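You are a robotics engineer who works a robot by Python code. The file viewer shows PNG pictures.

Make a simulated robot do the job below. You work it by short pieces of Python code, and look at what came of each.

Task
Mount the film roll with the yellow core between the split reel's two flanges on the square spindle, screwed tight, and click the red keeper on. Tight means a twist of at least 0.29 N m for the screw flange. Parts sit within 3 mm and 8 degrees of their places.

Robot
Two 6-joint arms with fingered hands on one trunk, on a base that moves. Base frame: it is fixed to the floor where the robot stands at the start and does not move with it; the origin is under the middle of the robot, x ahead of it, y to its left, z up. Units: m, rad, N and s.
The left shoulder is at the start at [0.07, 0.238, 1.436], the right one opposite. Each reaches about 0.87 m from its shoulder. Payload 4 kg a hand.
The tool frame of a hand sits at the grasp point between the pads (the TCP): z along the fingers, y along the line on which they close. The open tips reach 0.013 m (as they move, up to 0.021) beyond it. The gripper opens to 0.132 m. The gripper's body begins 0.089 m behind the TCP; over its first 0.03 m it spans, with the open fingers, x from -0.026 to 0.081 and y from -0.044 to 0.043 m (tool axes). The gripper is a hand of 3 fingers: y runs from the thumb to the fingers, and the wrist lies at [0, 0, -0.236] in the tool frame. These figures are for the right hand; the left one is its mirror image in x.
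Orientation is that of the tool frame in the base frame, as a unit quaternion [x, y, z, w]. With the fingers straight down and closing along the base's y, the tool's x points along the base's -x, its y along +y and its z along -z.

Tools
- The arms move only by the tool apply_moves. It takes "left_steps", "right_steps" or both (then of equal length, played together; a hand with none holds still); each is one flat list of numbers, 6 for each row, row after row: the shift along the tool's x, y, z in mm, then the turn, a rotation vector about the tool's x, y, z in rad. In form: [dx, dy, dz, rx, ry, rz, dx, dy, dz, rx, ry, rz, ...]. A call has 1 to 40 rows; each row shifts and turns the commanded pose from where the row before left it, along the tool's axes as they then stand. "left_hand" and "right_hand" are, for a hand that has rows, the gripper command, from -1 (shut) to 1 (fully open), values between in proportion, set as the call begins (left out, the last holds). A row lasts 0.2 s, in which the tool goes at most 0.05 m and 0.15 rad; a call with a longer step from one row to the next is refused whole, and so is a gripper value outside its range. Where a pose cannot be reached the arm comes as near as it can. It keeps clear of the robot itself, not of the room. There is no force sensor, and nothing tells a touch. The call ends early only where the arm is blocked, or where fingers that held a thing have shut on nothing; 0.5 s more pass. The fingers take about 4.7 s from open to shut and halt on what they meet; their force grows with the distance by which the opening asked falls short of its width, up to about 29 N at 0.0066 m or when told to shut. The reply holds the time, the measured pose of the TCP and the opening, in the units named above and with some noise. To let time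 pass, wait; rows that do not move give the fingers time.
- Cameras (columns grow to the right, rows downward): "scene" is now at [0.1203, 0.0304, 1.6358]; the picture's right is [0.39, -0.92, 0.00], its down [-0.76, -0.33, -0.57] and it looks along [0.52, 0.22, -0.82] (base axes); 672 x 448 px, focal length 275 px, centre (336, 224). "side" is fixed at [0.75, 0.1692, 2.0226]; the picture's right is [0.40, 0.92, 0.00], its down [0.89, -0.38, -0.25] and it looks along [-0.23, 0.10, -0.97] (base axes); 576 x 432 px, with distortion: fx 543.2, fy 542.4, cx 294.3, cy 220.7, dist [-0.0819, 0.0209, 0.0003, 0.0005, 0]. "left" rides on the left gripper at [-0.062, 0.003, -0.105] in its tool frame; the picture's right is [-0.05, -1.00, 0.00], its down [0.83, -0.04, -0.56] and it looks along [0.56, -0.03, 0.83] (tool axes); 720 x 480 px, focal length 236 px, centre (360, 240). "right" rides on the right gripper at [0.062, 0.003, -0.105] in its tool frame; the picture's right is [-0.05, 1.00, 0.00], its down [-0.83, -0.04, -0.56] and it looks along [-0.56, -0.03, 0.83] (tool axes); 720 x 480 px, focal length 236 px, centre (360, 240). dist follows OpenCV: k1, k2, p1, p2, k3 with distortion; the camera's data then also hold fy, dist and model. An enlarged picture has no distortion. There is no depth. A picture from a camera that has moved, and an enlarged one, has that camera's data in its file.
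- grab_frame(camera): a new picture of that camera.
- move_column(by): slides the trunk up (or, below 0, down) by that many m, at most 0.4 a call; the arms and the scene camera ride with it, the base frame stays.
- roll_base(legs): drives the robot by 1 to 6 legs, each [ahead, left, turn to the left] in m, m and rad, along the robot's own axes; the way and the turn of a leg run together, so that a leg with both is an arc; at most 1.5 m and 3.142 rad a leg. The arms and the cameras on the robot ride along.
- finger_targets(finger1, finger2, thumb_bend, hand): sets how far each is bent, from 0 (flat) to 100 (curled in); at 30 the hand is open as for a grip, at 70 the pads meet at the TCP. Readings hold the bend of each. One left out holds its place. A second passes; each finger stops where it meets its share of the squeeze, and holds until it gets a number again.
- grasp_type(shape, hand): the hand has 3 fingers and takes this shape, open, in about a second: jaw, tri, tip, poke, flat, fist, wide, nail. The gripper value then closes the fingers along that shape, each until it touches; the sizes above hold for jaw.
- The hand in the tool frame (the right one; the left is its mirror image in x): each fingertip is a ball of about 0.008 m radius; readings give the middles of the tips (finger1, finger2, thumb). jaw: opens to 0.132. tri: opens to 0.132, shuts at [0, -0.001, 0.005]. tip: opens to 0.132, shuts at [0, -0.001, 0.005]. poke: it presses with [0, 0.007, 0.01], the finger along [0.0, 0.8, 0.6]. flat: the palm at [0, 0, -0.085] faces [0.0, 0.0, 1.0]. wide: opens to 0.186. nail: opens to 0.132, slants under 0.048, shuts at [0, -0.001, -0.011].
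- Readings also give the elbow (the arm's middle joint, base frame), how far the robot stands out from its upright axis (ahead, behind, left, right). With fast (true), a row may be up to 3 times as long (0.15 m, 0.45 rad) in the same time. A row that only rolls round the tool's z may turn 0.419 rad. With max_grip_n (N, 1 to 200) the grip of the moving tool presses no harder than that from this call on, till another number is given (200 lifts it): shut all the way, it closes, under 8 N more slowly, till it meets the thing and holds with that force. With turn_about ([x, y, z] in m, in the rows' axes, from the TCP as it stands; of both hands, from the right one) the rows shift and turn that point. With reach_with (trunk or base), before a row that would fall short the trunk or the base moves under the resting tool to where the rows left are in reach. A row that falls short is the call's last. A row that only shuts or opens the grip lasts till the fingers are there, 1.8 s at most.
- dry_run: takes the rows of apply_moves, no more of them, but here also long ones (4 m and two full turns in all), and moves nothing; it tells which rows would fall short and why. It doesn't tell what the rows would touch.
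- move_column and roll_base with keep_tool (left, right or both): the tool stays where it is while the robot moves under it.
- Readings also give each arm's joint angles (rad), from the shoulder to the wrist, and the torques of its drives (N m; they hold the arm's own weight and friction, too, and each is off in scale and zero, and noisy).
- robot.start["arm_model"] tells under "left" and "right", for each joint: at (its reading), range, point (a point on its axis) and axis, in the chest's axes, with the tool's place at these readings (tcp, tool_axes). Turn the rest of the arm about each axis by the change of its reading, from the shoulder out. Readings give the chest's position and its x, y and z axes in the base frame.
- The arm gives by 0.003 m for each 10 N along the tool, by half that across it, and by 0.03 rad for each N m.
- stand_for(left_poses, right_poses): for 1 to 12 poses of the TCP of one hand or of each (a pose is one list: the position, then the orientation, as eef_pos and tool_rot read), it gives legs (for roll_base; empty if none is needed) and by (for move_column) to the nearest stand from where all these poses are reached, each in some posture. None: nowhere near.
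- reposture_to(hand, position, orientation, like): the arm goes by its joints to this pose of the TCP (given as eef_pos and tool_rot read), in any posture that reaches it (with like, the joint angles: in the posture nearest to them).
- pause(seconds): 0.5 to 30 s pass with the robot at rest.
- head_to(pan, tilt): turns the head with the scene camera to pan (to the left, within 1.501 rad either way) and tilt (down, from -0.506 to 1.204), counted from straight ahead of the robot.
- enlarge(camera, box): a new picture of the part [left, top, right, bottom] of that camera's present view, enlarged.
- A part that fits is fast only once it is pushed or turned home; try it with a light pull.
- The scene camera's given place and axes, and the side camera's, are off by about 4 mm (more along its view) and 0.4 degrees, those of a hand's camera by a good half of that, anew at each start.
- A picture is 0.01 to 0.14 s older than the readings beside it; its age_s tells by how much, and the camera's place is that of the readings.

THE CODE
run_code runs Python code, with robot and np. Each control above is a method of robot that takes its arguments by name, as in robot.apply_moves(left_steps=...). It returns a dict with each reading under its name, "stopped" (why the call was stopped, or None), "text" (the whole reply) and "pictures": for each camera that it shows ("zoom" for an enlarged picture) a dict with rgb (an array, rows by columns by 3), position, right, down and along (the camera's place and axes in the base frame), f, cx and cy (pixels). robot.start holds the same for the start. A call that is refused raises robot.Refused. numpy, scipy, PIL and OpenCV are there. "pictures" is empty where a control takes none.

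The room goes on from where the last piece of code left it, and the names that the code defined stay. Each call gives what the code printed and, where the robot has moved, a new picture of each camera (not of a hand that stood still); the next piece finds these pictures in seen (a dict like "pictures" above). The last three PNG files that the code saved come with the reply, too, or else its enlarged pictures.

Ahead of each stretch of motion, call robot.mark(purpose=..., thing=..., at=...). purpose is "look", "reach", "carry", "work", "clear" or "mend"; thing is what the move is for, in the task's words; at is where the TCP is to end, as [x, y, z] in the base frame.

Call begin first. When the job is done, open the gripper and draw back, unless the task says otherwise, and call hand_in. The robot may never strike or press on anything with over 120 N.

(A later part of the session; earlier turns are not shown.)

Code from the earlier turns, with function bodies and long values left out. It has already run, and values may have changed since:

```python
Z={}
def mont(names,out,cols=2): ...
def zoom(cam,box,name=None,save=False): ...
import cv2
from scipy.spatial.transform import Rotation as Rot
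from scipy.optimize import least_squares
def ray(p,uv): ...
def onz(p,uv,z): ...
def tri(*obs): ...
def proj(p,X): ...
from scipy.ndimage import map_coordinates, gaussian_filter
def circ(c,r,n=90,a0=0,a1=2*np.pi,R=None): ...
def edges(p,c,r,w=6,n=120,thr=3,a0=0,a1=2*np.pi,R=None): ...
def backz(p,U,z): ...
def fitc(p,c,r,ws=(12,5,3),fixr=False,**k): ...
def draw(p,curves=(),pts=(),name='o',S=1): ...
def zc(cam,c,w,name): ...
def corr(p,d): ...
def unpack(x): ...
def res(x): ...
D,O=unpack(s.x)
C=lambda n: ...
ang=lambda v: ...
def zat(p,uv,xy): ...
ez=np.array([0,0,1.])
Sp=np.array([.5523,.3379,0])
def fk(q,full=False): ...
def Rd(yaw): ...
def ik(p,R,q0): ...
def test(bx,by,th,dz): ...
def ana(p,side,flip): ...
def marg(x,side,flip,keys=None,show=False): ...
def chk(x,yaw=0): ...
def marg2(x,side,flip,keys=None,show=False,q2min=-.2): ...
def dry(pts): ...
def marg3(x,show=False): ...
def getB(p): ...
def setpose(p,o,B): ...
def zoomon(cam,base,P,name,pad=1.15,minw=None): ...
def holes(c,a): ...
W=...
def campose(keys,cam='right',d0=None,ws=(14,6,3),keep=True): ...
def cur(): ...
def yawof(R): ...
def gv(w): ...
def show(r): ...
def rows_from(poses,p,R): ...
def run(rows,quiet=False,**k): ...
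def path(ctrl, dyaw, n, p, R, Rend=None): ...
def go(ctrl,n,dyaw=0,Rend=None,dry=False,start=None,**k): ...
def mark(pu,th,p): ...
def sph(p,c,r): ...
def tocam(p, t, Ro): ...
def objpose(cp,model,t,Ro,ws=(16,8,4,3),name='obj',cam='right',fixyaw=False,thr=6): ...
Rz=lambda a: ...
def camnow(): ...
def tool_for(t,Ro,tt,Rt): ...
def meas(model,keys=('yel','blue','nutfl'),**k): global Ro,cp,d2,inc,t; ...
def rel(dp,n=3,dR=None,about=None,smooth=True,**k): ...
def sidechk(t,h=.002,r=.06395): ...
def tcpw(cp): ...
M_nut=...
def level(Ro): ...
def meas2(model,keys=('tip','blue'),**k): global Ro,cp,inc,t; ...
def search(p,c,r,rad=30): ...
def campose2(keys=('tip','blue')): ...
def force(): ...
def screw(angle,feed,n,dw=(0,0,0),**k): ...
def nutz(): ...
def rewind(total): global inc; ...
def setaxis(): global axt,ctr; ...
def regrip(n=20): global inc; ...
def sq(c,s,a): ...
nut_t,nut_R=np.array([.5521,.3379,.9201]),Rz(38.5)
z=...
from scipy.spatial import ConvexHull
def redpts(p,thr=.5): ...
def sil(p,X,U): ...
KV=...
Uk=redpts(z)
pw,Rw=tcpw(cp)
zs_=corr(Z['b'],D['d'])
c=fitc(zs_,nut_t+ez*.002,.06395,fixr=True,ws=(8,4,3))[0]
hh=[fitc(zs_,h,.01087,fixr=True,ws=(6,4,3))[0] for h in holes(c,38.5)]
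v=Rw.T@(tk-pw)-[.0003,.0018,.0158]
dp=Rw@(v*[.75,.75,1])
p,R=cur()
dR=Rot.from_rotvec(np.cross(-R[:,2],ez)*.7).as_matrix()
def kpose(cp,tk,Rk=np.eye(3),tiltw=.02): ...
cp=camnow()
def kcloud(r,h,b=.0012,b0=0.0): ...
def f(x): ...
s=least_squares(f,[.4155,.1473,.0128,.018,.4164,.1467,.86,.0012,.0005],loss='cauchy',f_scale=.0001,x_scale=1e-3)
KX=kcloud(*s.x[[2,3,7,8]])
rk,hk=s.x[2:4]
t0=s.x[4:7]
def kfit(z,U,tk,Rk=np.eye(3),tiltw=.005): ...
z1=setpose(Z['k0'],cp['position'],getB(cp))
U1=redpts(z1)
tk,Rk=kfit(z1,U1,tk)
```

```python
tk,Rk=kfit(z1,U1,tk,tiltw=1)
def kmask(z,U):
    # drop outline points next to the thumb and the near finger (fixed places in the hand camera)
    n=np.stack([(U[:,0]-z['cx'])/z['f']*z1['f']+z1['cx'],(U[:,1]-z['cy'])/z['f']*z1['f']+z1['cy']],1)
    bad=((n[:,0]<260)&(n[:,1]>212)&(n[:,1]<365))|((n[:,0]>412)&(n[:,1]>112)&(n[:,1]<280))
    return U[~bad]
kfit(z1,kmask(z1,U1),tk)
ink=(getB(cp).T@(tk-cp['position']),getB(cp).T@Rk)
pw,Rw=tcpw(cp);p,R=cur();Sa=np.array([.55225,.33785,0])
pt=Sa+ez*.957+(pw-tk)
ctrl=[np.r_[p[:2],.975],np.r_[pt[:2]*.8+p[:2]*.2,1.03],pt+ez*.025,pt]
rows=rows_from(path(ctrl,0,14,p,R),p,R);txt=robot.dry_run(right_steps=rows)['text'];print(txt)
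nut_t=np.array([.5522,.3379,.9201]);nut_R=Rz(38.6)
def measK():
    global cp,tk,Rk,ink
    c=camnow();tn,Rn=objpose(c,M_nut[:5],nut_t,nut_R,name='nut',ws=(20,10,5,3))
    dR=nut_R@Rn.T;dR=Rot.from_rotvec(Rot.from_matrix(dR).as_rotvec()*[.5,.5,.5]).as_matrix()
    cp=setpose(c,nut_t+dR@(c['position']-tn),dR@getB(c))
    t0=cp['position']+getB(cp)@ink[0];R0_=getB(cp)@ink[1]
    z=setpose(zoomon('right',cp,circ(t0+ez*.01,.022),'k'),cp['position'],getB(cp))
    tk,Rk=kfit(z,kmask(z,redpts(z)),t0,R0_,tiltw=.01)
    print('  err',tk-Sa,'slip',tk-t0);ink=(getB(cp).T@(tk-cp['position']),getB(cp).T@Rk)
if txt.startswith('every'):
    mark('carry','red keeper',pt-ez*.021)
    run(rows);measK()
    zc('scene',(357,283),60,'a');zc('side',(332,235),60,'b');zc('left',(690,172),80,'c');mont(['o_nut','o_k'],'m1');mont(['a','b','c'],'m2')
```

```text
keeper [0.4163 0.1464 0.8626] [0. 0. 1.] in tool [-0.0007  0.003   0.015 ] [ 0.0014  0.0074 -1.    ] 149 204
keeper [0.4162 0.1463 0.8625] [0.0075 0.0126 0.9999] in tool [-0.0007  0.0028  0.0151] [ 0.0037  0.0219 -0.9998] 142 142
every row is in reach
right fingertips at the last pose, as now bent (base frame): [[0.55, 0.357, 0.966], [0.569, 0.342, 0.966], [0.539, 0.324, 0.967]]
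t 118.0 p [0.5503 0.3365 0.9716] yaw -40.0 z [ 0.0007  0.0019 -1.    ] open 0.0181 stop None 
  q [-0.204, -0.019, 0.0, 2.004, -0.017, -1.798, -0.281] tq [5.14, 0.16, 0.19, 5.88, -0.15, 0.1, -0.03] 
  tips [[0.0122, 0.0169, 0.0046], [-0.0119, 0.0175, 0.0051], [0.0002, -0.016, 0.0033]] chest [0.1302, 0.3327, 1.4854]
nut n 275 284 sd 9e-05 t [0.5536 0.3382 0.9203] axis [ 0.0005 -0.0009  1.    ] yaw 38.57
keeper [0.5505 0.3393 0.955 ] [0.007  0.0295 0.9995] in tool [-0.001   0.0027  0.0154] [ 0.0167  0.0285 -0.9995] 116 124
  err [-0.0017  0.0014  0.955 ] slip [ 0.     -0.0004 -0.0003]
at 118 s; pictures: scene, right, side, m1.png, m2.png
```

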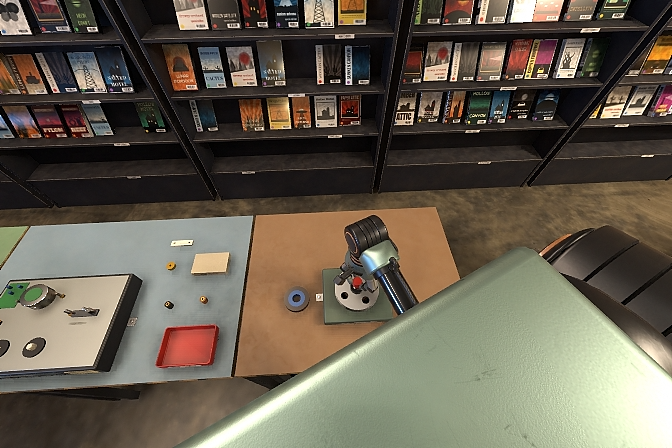

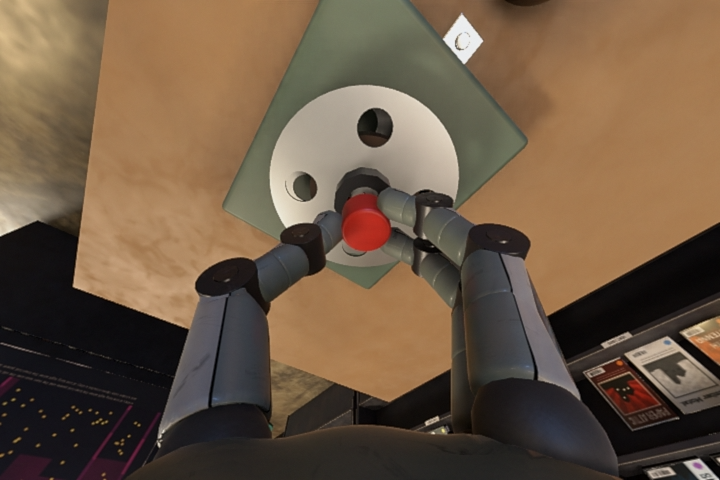

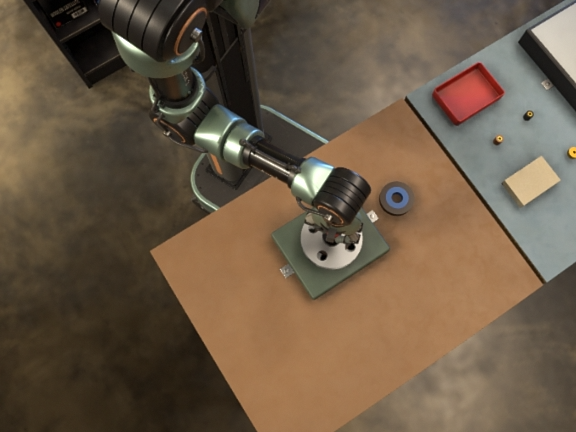

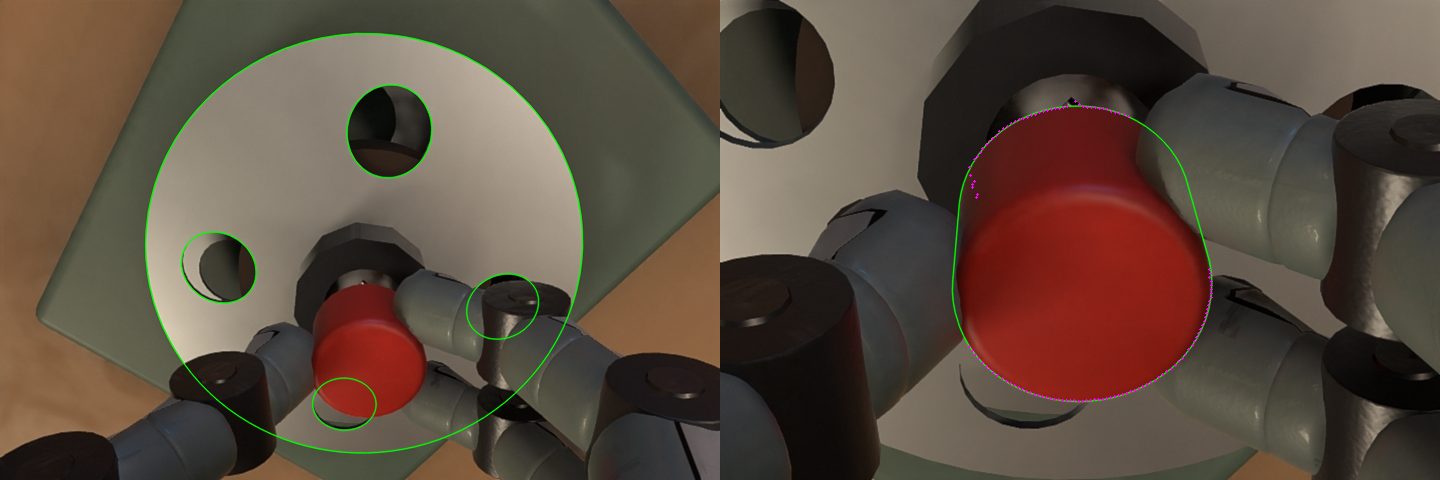

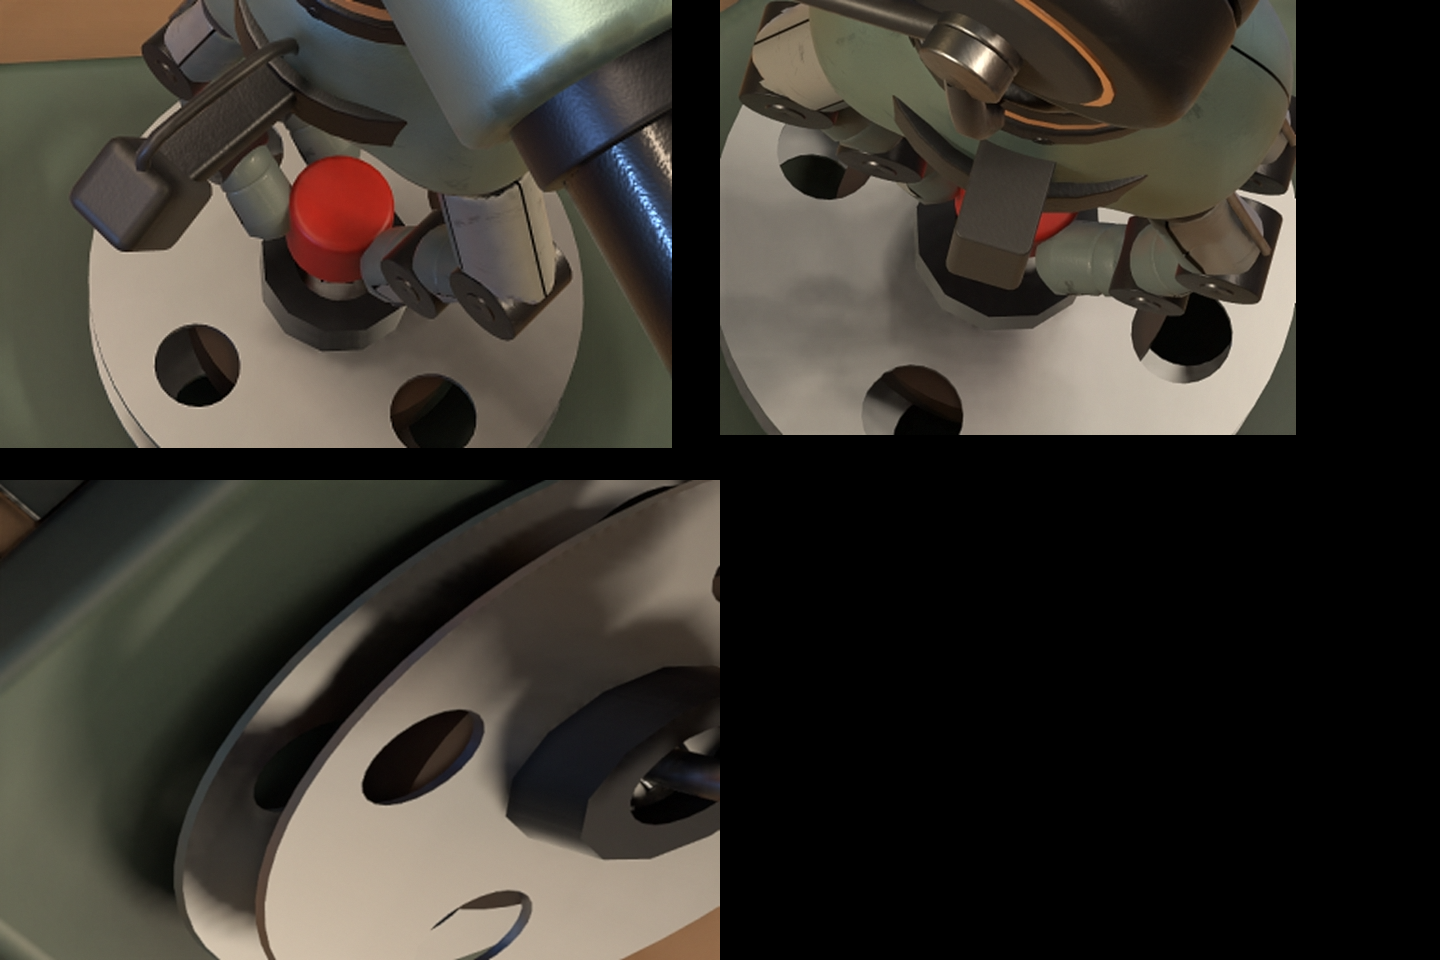

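```python
def sceneview():
    z=corr(zc('scene',(357,287),72,'a'),D['s']);x=np.zeros(3)
    c=fitc(z,search(z,nut_t+ez*.002,.06395,25),.06395,fixr=True,ws=(6,4,3))[0]
    z=dict(z,position=z['position']+(nut_t+ez*.002-c))
    E=[(cc,r,edges(z,cc,r,3,n=120,thr=6)) for cc,r in [(nut_t+ez*.002,.06395)]+[(h,.01087) for h in holes(nut_t+ez*.002,38.6)]]
    f=lambda x:np.concatenate([np.linalg.norm(backz(dict(z,position=z['position']+x),U,cc[2])[:,:2]-cc[:2],axis=1)-r for cc,r,U in E if len(U)])
    s=least_squares(f,x,loss='cauchy',f_scale=.0002,x_scale=1e-3)
    return dict(z,position=z['position']+s.x)
def joint():
    global tk,Rk,ink
    zh=setpose(Z['k'],cp['position'],getB(cp));Uh=kmask(zh,redpts(zh));zs=sceneview();Us=redpts(zs);x=np.zeros(5)
    def f(x):
        X=KX@Rot.from_rotvec([x[3],x[4],0]).as_matrix().T+tk+x[:3];return np.r_[sil(zh,X,Uh),sil(zs,X,Us)*.6,x[3:]*.01]
    for fs in (.0005,.0002,.0001):
        s=least_squares(f,x,loss='cauchy',f_scale=fs,x_scale=[1e-3]*3+[.05]*2);x=s.x
    tk=tk+x[:3];Rk=Rot.from_rotvec([x[3],x[4],0]).as_matrix();pw,Rw=tcpw(cp)
    print('JOINT err',tk-Sa,'axis',Rk[:,2],'in tool',Rw.T@(tk-pw));ink=(getB(cp).T@(tk-cp['position']),getB(cp).T@Rk)
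    X=KX@Rk.T+tk;draw(zs,[X[ConvexHull(proj(zs,X)).vertices],circ(nut_t+ez*.002,.06395)],[],'o_s');draw(zh,[X[ConvexHull(proj(zh,X)).vertices]],[],'o_k')
joint()
e=Sa-tk
rel([e[0]*.7,e[1]*.7,.9515-tk[2]],2)
measK();joint();mont(['o_s','o_k'],'m1')
```

```text
JOINT err [-0.0017  0.0015  0.9545] axis [0.0346 0.0054 0.9994] in tool [-0.001   0.0027  0.0159]
t 118.8 p [0.5504 0.3364 0.9672] yaw -40.0 z [ 0.0014  0.0038 -1.    ] open 0.0182 stop None 
  q [-0.204, -0.014, 0.0, 1.993, -0.01, -1.785, -0.278] tq [4.35, 0.83, 0.18, 6.13, -0.11, 0.02, -0.01] 
  tips [[0.0122, 0.0169, 0.0046], [-0.0119, 0.0175, 0.0051], [0.0002, -0.016, 0.0033]] chest [0.1304, 0.3327, 1.4854]
nut n 283 293 sd 0.0001 t [0.5534 0.3364 0.92  ] axis [-0.0008 -0.0015  1.    ] yaw 38.51
keeper [0.5518 0.3384 0.9508] [0.0326 0.009  0.9994] in tool [-0.001   0.0027  0.0159] [-0.0168  0.029  -0.9994] 121 126
  err [-0.0004  0.0006  0.9508] slip [-0. -0. -0.]
JOINT err [-0.0004  0.0006  0.9507] axis [0.038  0.0036 0.9993] in tool [-0.001   0.0027  0.016 ]
at 119 s; pictures: scene, right, side, m1.png
```

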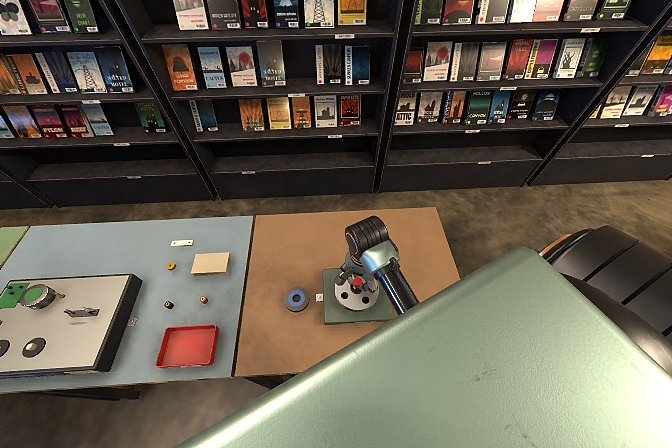

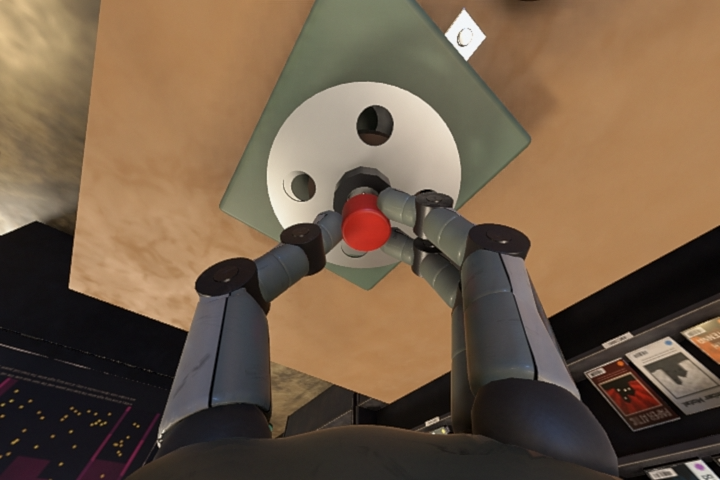

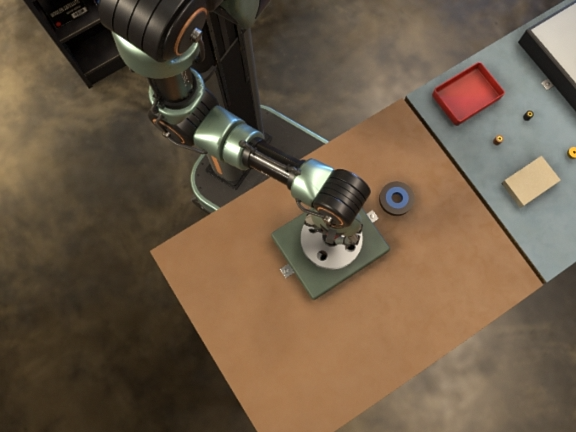

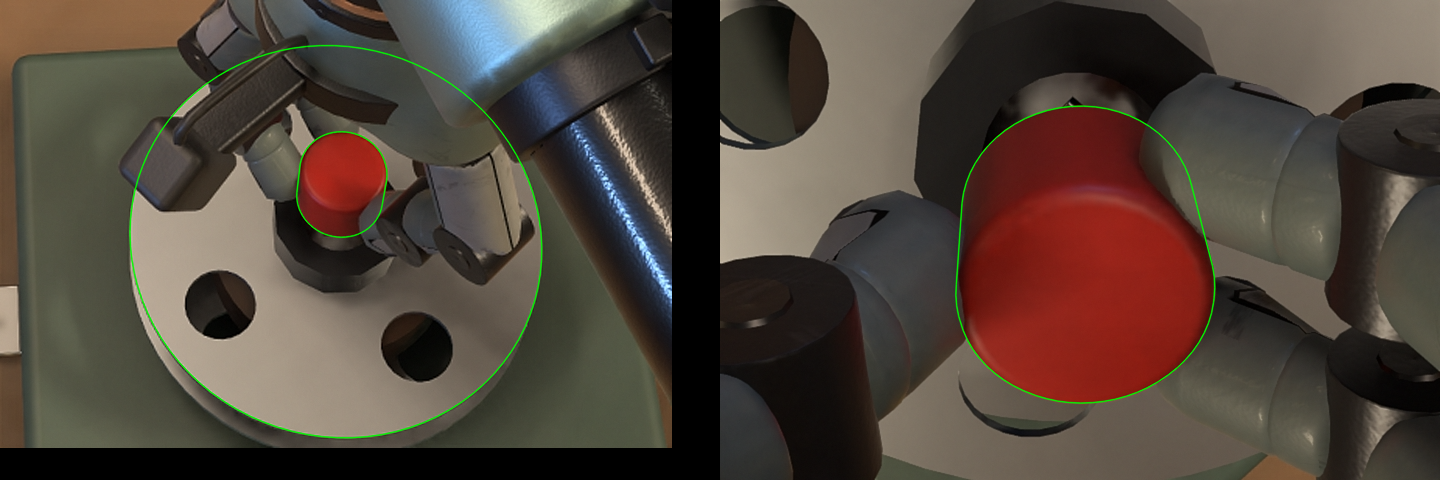

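```python
rel([.0003,-.0004,-.0006],2,dR=Rot.from_rotvec([.004,-.022,0]).as_matrix(),about=cur()[0]+(tk-tcpw(cp)[0]))
measK();joint();force();e=Sa-tk
if np.linalg.norm(e[:2])<.0008:
    rel([e[0]*.4,e[1]*.4,.9445-tk[2]],4)
    measK();joint();force()
mont(['o_s','o_k'],'m1')
```

```text
t 119.7 p [0.5501 0.3344 0.9677] yaw -39.9 z [ 0.0222  0.0026 -0.9998] open 0.0188 stop None 
  q [-0.222, -0.024, 0.0, 2.005, -0.033, -1.765, -0.286] tq [4.3, 0.17, 0.21, 6.09, -0.2, -0.03, -0.04] 
  tips [[0.0122, 0.0169, 0.0046], [-0.0119, 0.0175, 0.0051], [0.0002, -0.016, 0.0033]] chest [0.1301, 0.3326, 1.4854]
nut n 288 290 sd 0.0001 t [0.5523 0.3366 0.921 ] axis [-0.0011 -0.0006  1.    ] yaw 38.54
keeper [0.5517 0.3373 0.9504] [0.0096 0.004  0.9999] in tool [-0.001   0.0026  0.0158] [-0.0197  0.0241 -0.9995] 120 126
  err [-0.0005 -0.0006  0.9504] slip [-0.0001 -0.      0.0002]
JOINT err [-0.0005 -0.0006  0.9503] axis [0.0124 0.0003 0.9999] in tool [-0.001   0.0026  0.0159]
  F ahead -0.3 side -0.3 up 0.2  (q1 check -0.4, q2 -0.5) twist -0.04
t 120.8 p [0.5509 0.3337 0.9608] yaw -39.9 z [ 0.0203  0.0033 -0.9998] open 0.0188 stop None 
  q [-0.222, -0.023, 0.0, 1.988, -0.031, -1.745, -0.284] tq [5.05, 0.09, 0.23, 5.68, -0.2, 0.05, -0.02] 
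  tips [[0.0122, 0.0169, 0.0046], [-0.0119, 0.0175, 0.0051], [0.0002, -0.016, 0.0033]] chest [0.1303, 0.3326, 1.4854]
nut n 278 294 sd 9e-05 t [0.5528 0.3375 0.9208] axis [-0.0019 -0.0025  1.    ] yaw 38.46
keeper [0.5518 0.3374 0.9445] [0.0097 0.0017 1.    ] in tool [-0.001   0.0026  0.0158] [-0.0204  0.0239 -0.9995] 124 127
  err [-0.0005 -0.0005  0.9445] slip [-0.      0.      0.0001]
JOINT err [-0.0005 -0.0004  0.9446] axis [0.0025 0.004  1.    ] in tool [-0.001   0.0027  0.0157]
  F ahead 0.0 side -0.3 up -1.4  (q1 check 0.6, q2 -0.6) twist -0.02
at 121 s; pictures: scene, right, side, m1.png
```

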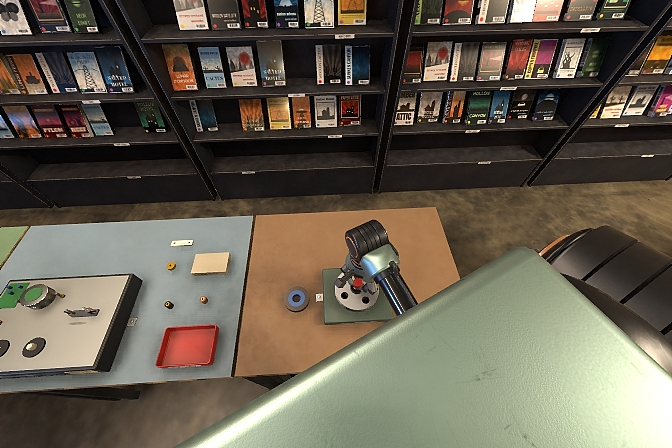

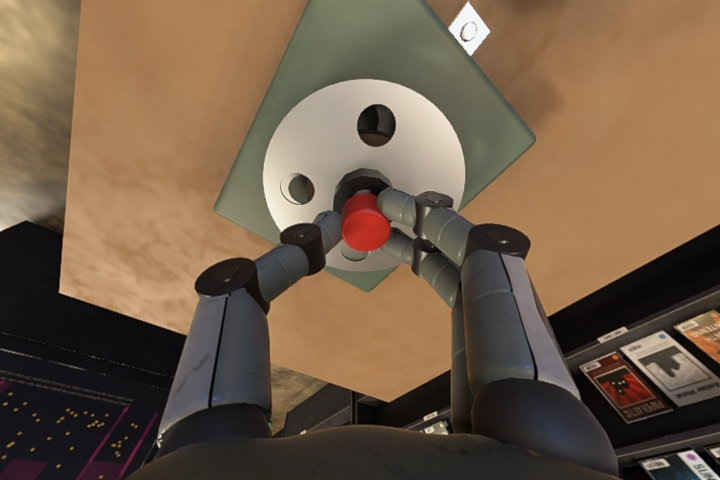

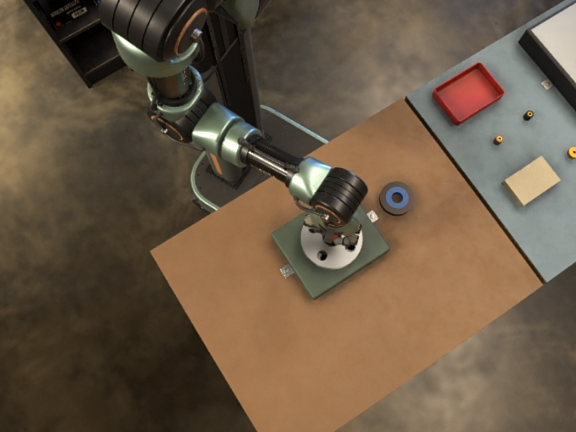

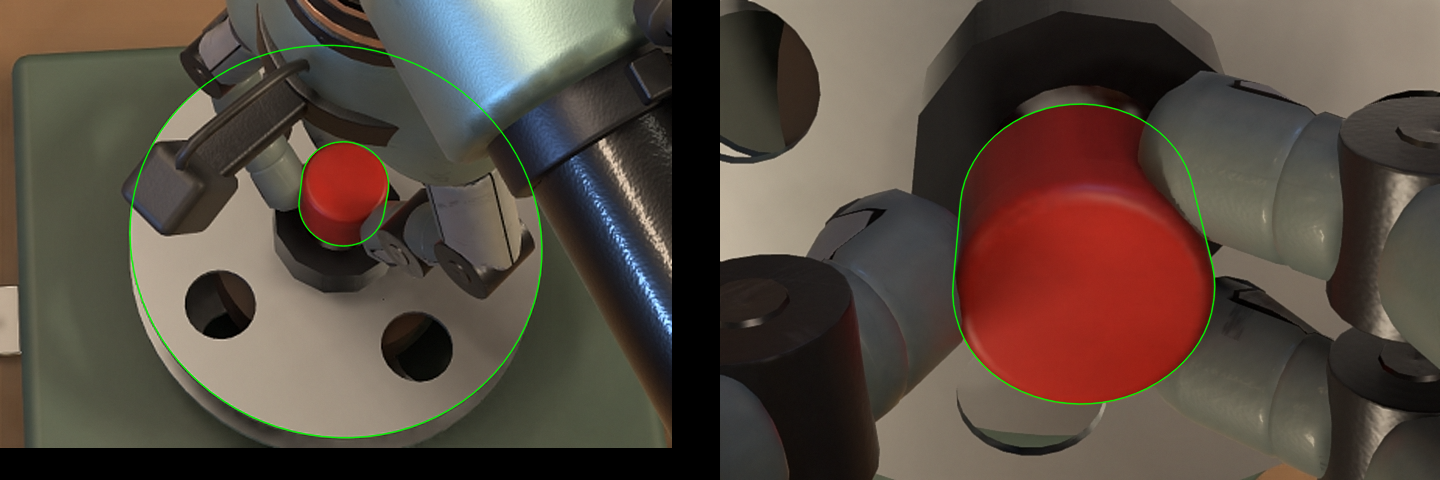

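```python
mark('work','red keeper',cur()[0]-ez*.009)
rel([.0004,.0003,-.0092],6,right_hand=-1,max_grip_n=29)
measK();joint();force()
zc('left',(700,174),60,'c');mont(['o_s','o_k','c'],'m1')
```

```text
t 122.5 p [0.5498 0.3362 0.9529] yaw -39.9 z [ 0.0222  0.0026 -0.9998] open 0.0177 stop None 
  q [-0.225, -0.024, 0.0, 1.965, -0.033, -1.717, -0.284] tq [2.63, -0.32, 0.15, 5.08, 0.03, -0.31, 0.0] 
  tips [[0.0126, 0.0161, 0.0042], [-0.0117, 0.0171, 0.0037], [0.0002, -0.016, 0.0033]] chest [0.1307, 0.3327, 1.4854]
nut n 269 283 sd 9e-05 t [0.5537 0.3375 0.9199] axis [-0.0009 -0.0012  1.    ] yaw 38.60
keeper [0.5521 0.3379 0.9371] [-0.0123  0.0138  0.9998] in tool [-0.001   0.0028  0.0149] [ 0.004   0.0191 -0.9998] 117 127
  err [-0.0002  0.0001  0.9371] slip [0.0001 0.0001 0.0008]
JOINT err [-0.0001  0.      0.9368] axis [0.001  0.0023 1.    ] in tool [-0.001   0.0028  0.0152]
  F ahead -1.5 side 0.7 up -2.2  (q1 check -0.7, q2 -1.0) twist 0.00
at 122 s; pictures: scene, right, side, m1.png
```

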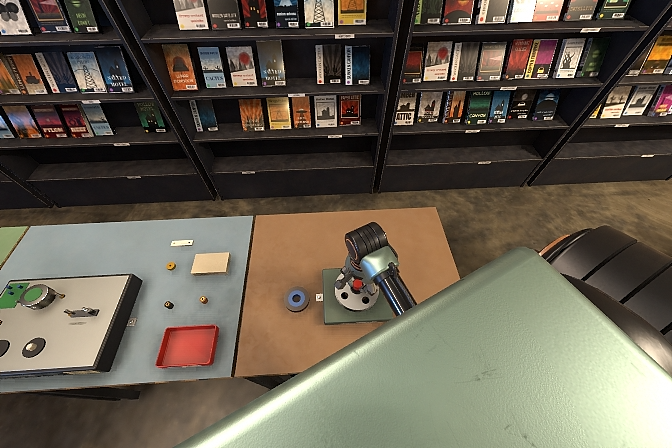

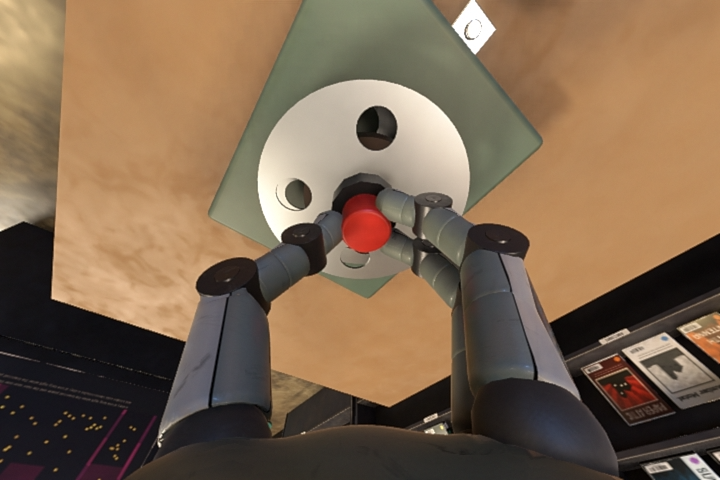

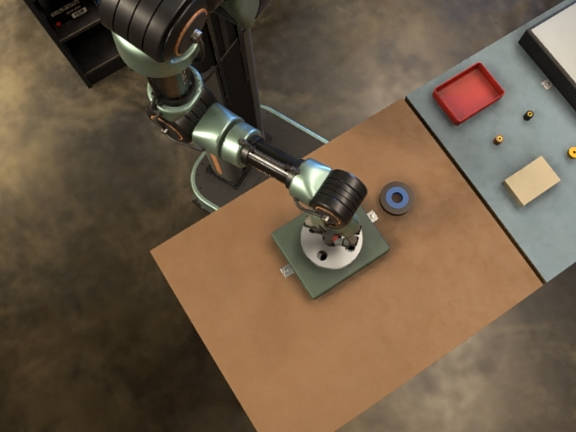

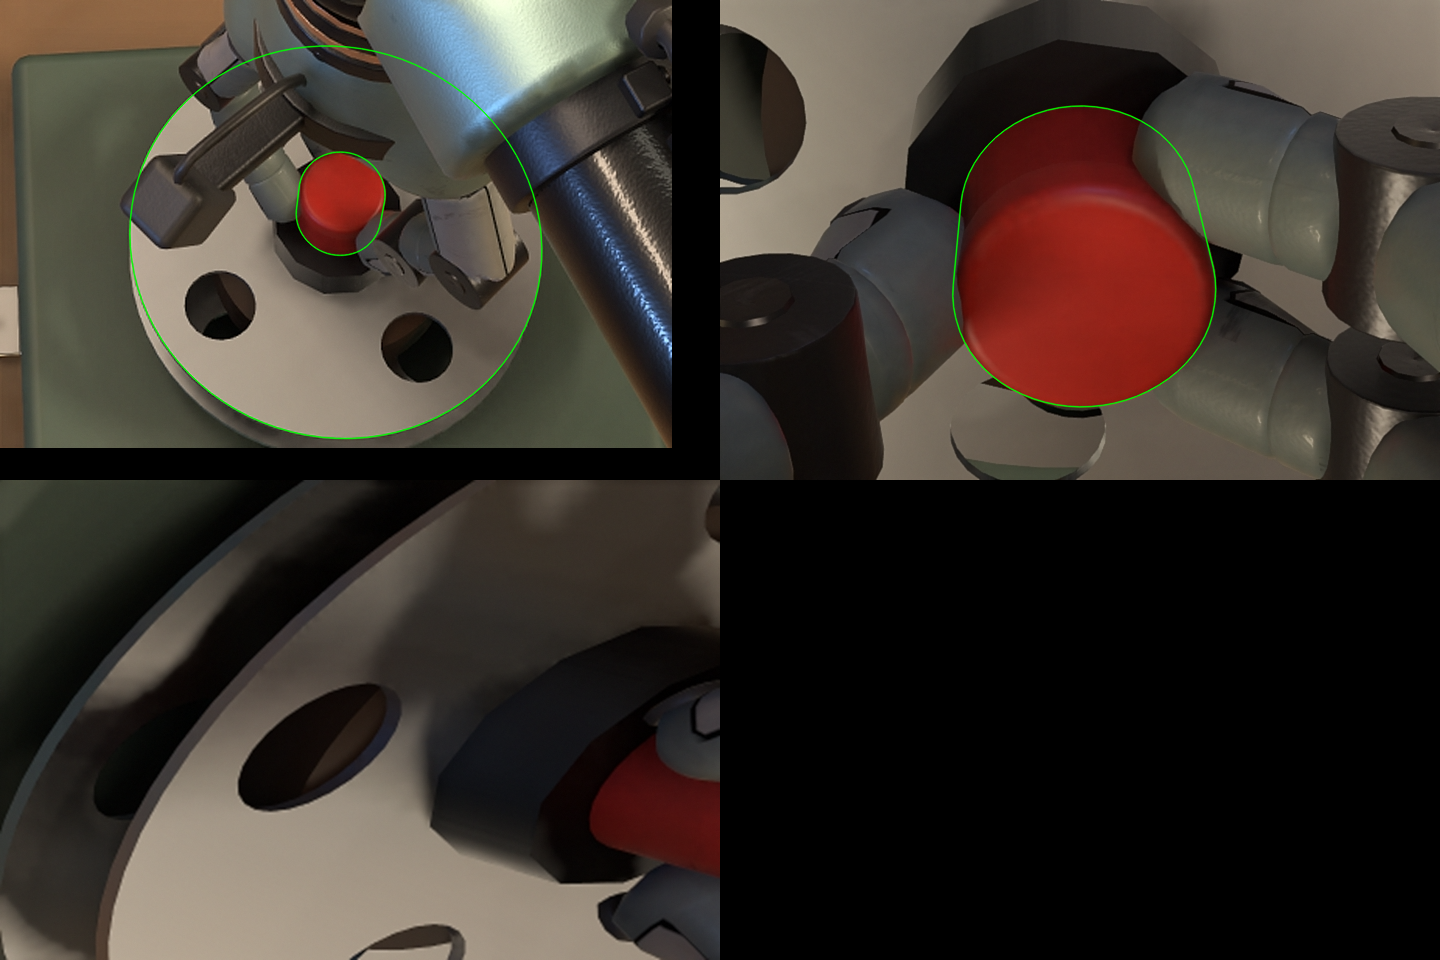

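```python
rel([.0001,.0001,-.004],4)
measK();joint();force()
zc('left',(700,174),60,'c');mont(['o_s','o_k','c'],'m1')
```

```text
t 123.5 p [0.5492 0.336  0.9515] yaw -40.1 z [ 0.0248  0.0037 -0.9997] open 0.018 stop None 
  q [-0.222, -0.023, 0.0, 1.957, -0.033, -1.714, -0.283] tq [2.52, 0.19, 0.16, 2.78, 0.39, -0.01, -0.02] 
  tips [[0.0126, 0.0161, 0.0042], [-0.0124, 0.0156, 0.0038], [0.0002, -0.016, 0.0033]] chest [0.128, 0.3326, 1.4848]
nut n 272 289 sd 9e-05 t [0.5527 0.3378 0.9205] axis [-0.0015 -0.003   1.    ] yaw 38.60
keeper [0.5521 0.338  0.937 ] [-0.0085  0.0059  0.9999] in tool [-0.001   0.0026  0.0143] [-0.004   0.018  -0.9998] 127 142
  err [-0.0002  0.0001  0.937 ] slip [-0.0001 -0.0001  0.0009]
JOINT err [-0.0002  0.0001  0.9368] axis [-0.0006  0.0009  1.    ] in tool [-0.0011  0.0026  0.0144]
  F ahead -0.2 side 2.1 up -10.5  (q1 check 0.9, q2 -0.5) twist -0.02
at 123 s; pictures: scene, side, m1.png
```

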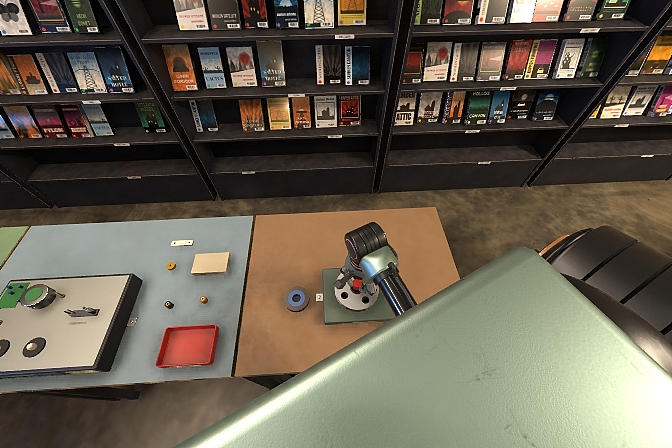

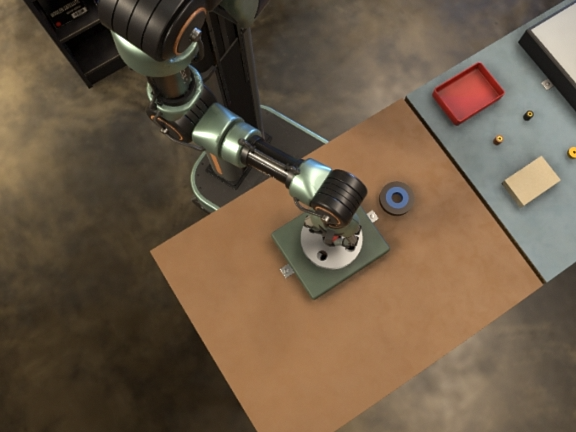

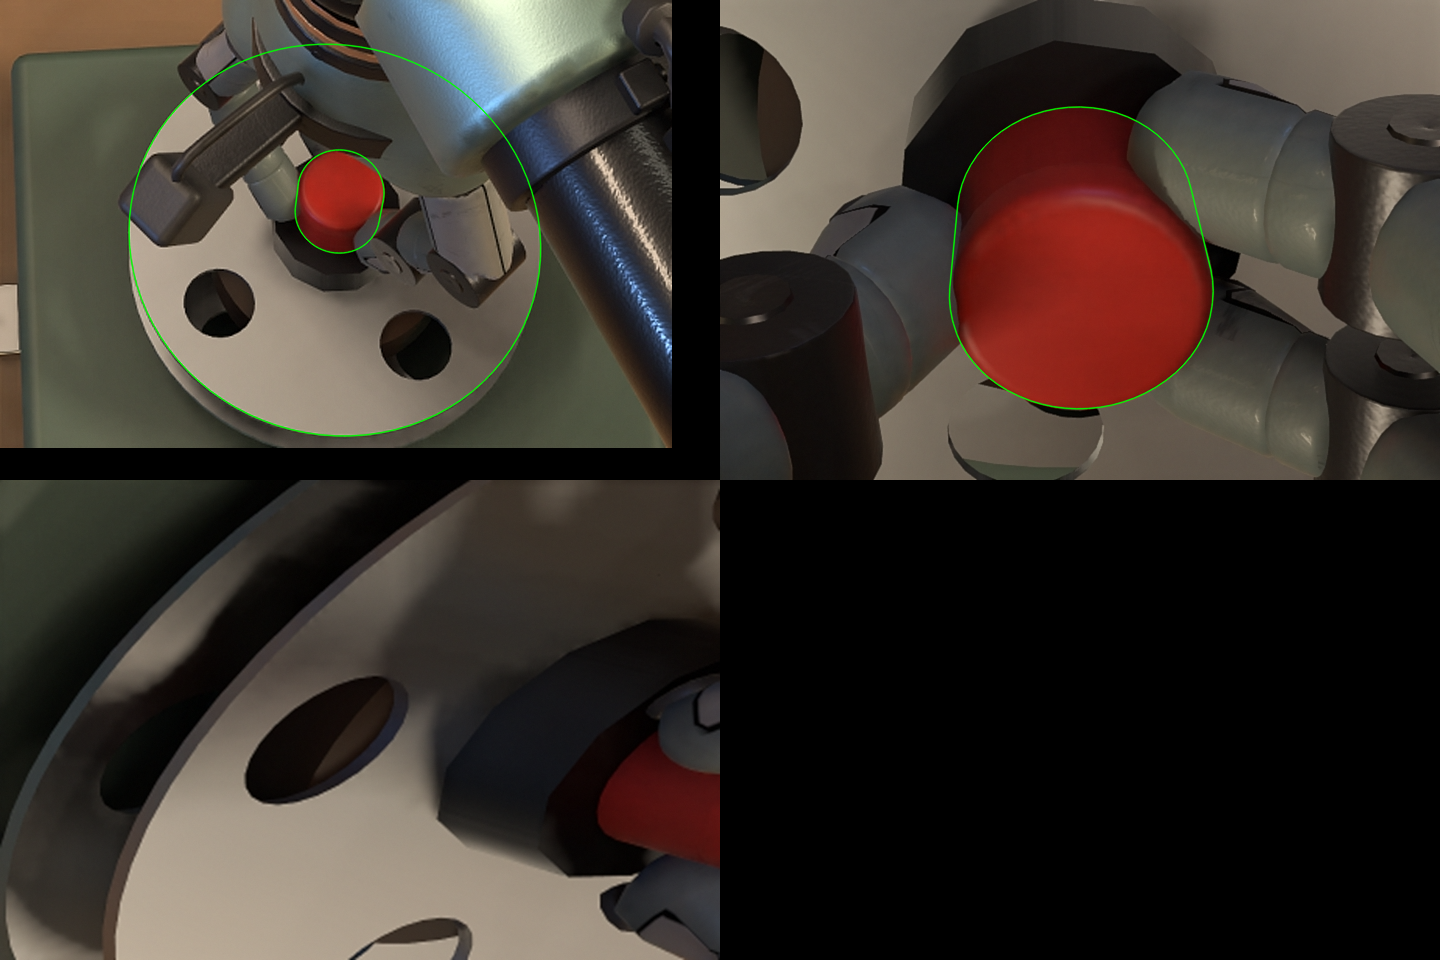

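```python
rel([0,0,-.0035],3)
measK();joint();fr,fl,fz=force();zk0=tk[2]
rel([0,0,min(.009,-fz/2.1*.001)],4)
measK();joint();fr,fl,fz=force()
mont(['o_s','o_k'],'m1')
```

```text
t 124.3 p [0.5521 0.3369 0.9503] yaw -40.1 z [ 0.0248  0.0037 -0.9997] open 0.0186 stop None 
  q [-0.22, -0.023, 0.0, 1.951, -0.031, -1.71, -0.281] tq [1.06, -0.61, 0.25, 0.57, 0.23, 0.55, -0.08] 
  tips [[0.0121, 0.0155, 0.0043], [-0.0124, 0.0156, 0.0038], [0.0002, -0.016, 0.0033]] chest [0.128, 0.3326, 1.4845]
nut n 270 283 sd 0.0001 t [0.5534 0.3386 0.9197] axis [-0.0001 -0.0019  1.    ] yaw 38.66
keeper [0.5521 0.3379 0.9369] [-0.0054  0.0059  1.    ] in tool [-0.0011  0.0023  0.0136] [-0.0075  0.0206 -0.9998] 120 135
  err [-0.0001  0.0001  0.9369] slip [-0.0001 -0.0002  0.0008]
JOINT err [-0.0001  0.0001  0.9369] axis [-0.0037  0.0049  1.    ] in tool [-0.0011  0.0023  0.0136]
  F ahead 2.0 side 1.5 up -19.3  (q1 check 0.6, q2 -1.3) twist -0.08
t 125.6 p [0.5507 0.3353 0.9531] yaw -39.8 z [ 0.0178  0.0021 -0.9998] open 0.0178 stop None 
  q [-0.222, -0.024, 0.0, 1.963, -0.033, -1.723, -0.286] tq [6.27, 0.53, 0.11, 7.85, -0.13, 0.33, 0.0] 
  tips [[0.0125, 0.015, 0.0052], [-0.0124, 0.0156, 0.0038], [-0.0002, -0.0154, 0.0037]] chest [0.1315, 0.3332, 1.4861]
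nut n 274 287 sd 0.0001 t [0.553  0.3364 0.9203] axis [ 0.0004 -0.0003  1.    ] yaw 38.61
keeper [0.5521 0.338  0.9371] [-0.0134  0.012   0.9998] in tool [-0.001   0.0025  0.0152] [ 0.0041  0.0132 -0.9999] 118 133
  err [-0.0001  0.0001  0.9371] slip [ 0.      0.0002 -0.0016]
JOINT err [-0.0001  0.0001  0.9369] axis [0.0008 0.0002 1.    ] in tool [-0.001   0.0025  0.0154]
  F ahead 1.1 side 0.0 up 4.8  (q1 check -0.5, q2 -0.1) twist 0.00
at 126 s; pictures: scene, side, m1.png
```

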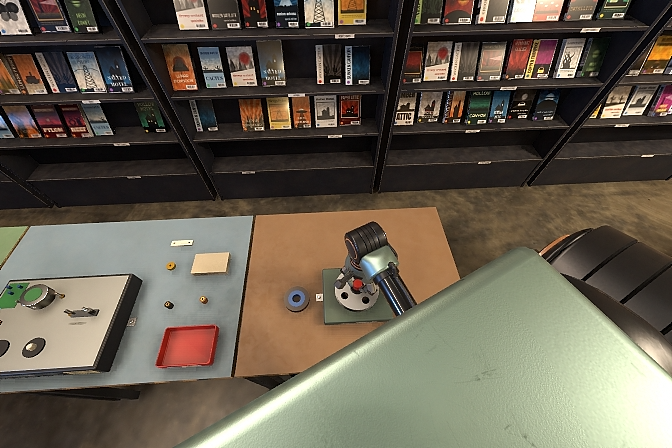

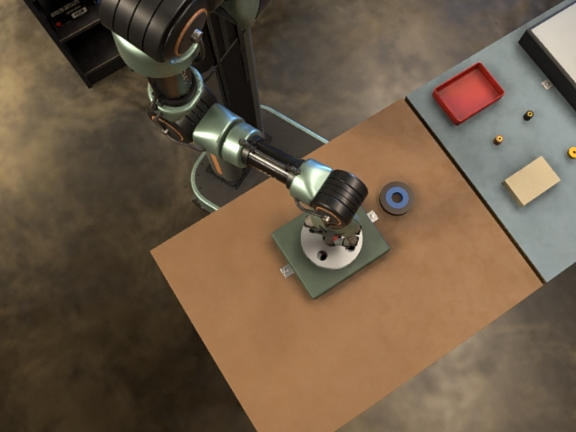

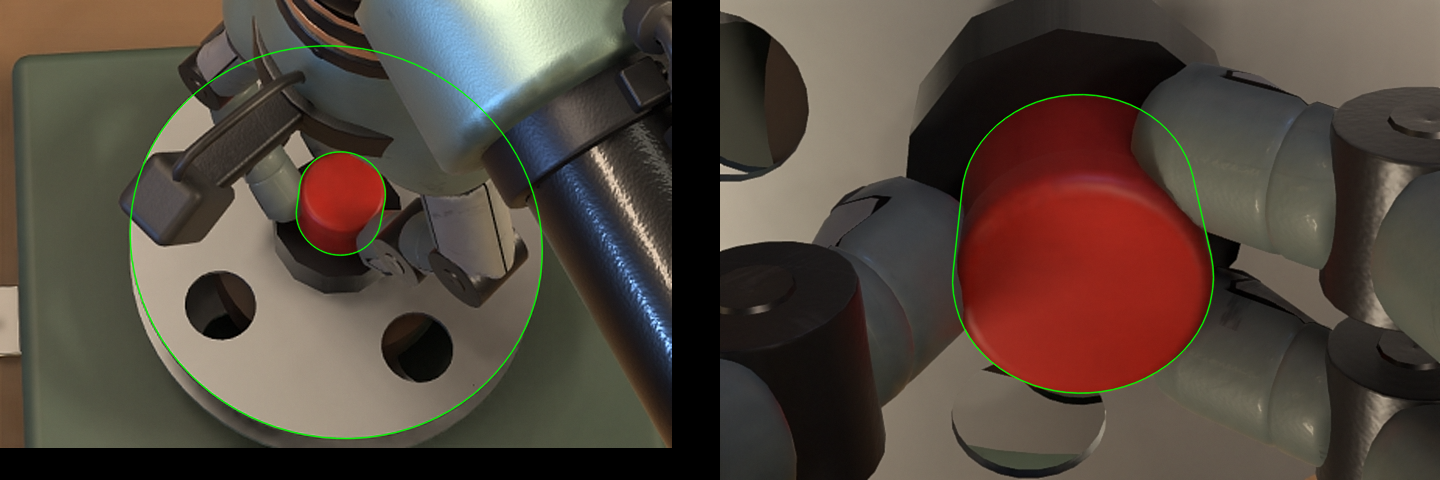

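```python
p,R=cur();pe=np.array([.63,.24,1.04])
rows=[0,0,1.0,0,0,0]+[0]*18+rows_from(path([p+ez*.08,np.r_[p[:2]*.7+pe[:2]*.3,1.035],pe],0,10,p,R,Rd(-40)),p,R)
txt=robot.dry_run(right_steps=rows)['text'];print(txt)
if txt.startswith('every'):
    mark('clear','red keeper',pe)
    run(rows,right_hand=gv(.09))
    zs=sceneview();Us=redpts(zs);zd_=corr(zc('side',(332,237),84,'b'),D['d']);Ud=redpts(zd_)
    def f(x):
        X=KX@Rot.from_rotvec([x[3],x[4],0]).as_matrix().T+tk+x[:3];return np.r_[sil(zd_,X,Ud),sil(zs,X,Us),x[3:]*.01]
    s=least_squares(f,np.zeros(5),loss='cauchy',f_scale=.0002,x_scale=[1e-3]*3+[.05]*2);print('keeper',tk+s.x[:3]-Sa,s.x[3:])
    c=fitc(zd_,nut_t+ez*.002,.06395,fixr=True,ws=(8,4,3))[0];print('screw flange',c,[round(ang(fitc(zd_,h,.01087,fixr=True,ws=(6,4,3))[0]-c)%90,1) for h in holes(c,38.5)])
    zb=corr(zc('side',(396,198),84,'bl'),D['d']);print('blue moved',fitc(zb,W['blue'][0][0],.025)[0]-W['blue'][0][0])
    zc('left',(690,172),80,'c');cp=camnow();zoomon('right',cp,circ(Sa+ez*.92,.075),'d');mont(['a','b','c','d'],'m1')
```

```text
every row is in reach
right fingertips at the last pose, as now bent (base frame): [[0.631, 0.26, 1.035], [0.649, 0.244, 1.036], [0.619, 0.227, 1.035]]
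t 128.9 p [0.6304 0.2394 1.0387] yaw -40.0 z [ 0.0046  0.0068 -1.    ] open 0.0903 stop None 
  q [-0.183, 0.672, 0.0, 2.068, 0.677, -1.77, 0.037] tq [5.04, 8.47, 0.07, 4.89, -0.01, 0.09, 0.04] 
  tips [[0.0117, 0.0525, 0.0061], [-0.0114, 0.0536, 0.0057], [-0.0003, -0.0536, 0.0044]] chest [0.1304, 0.333, 1.4848]
keeper [-0.     -0.      0.9364] [-0.0005  0.0066]
screw flange [0.5523 0.3379 0.9221] [np.float64(38.5), np.float64(38.6), np.float64(38.8), np.float64(38.0)]
blue moved [-0.  0.  0.]
at 129 s; pictures: scene, right, side, m1.png
```

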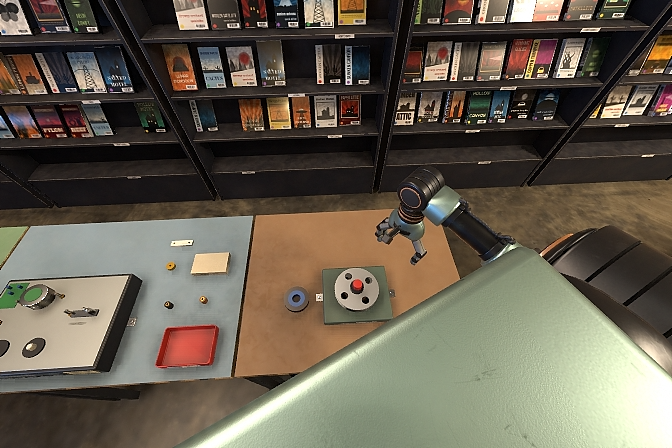

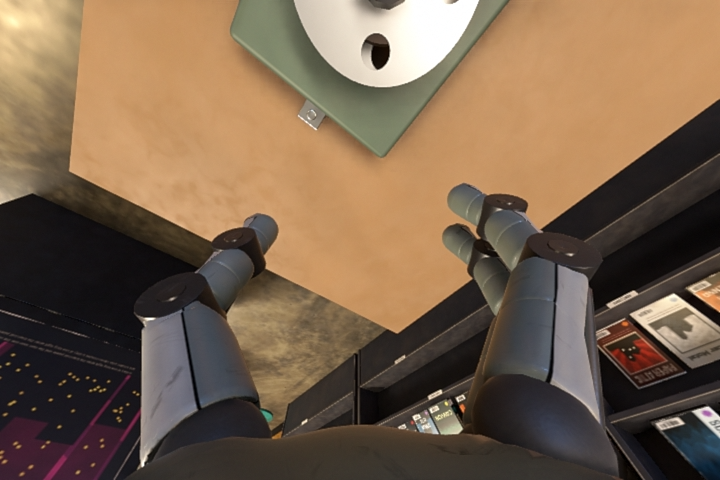

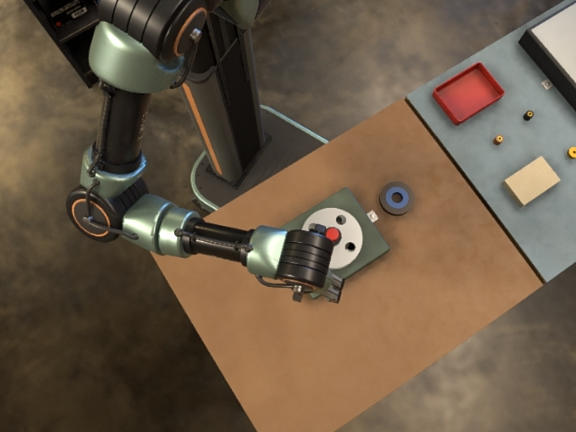

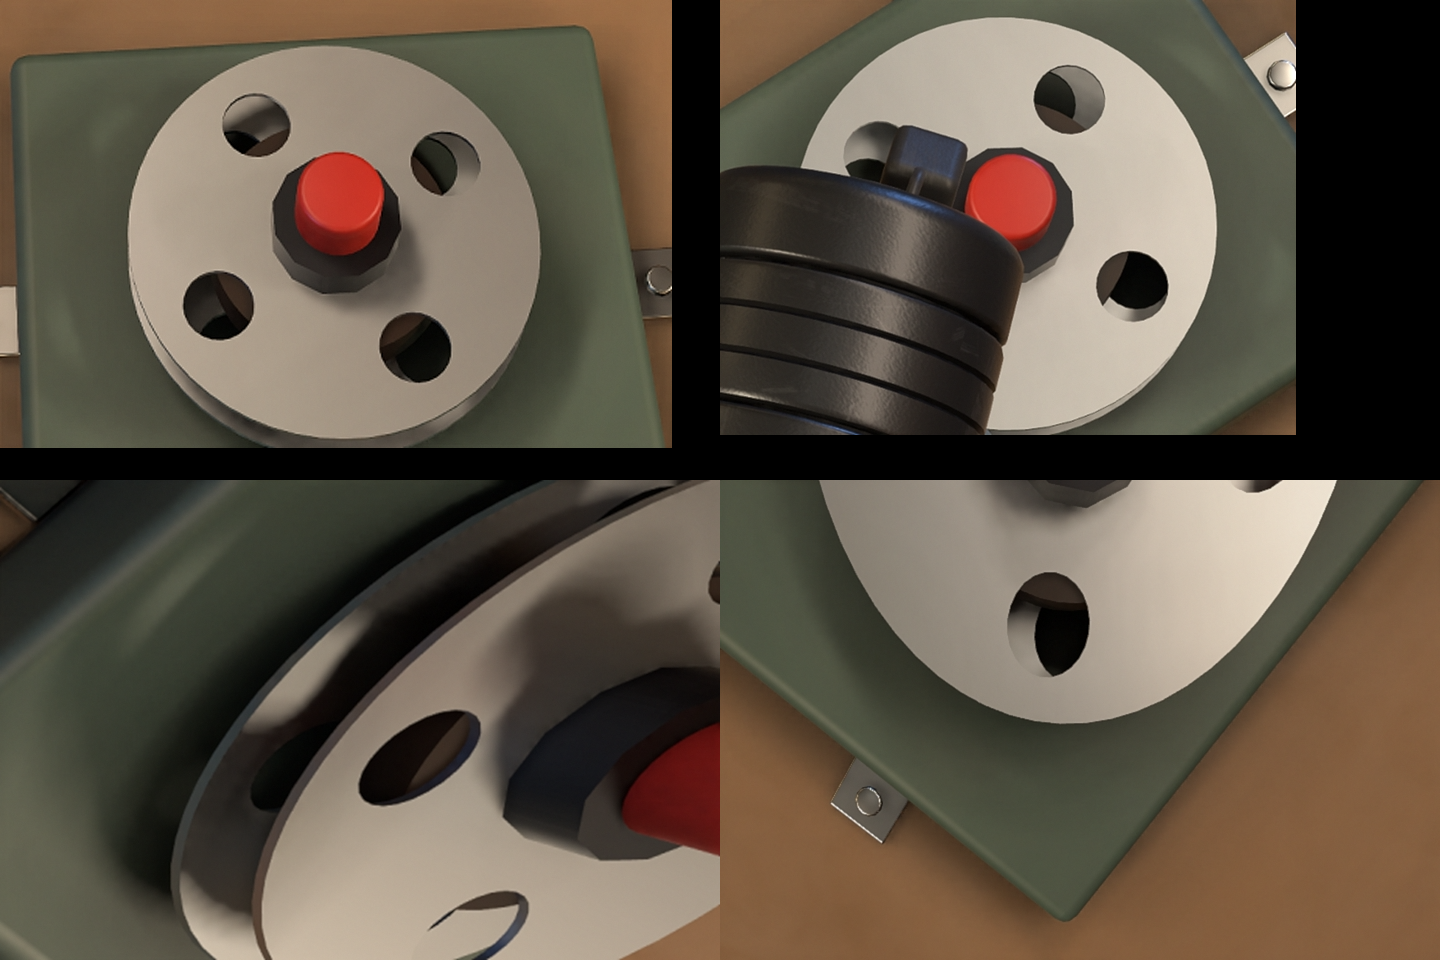

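Request:
hand_in()

```text
Handed in.
```

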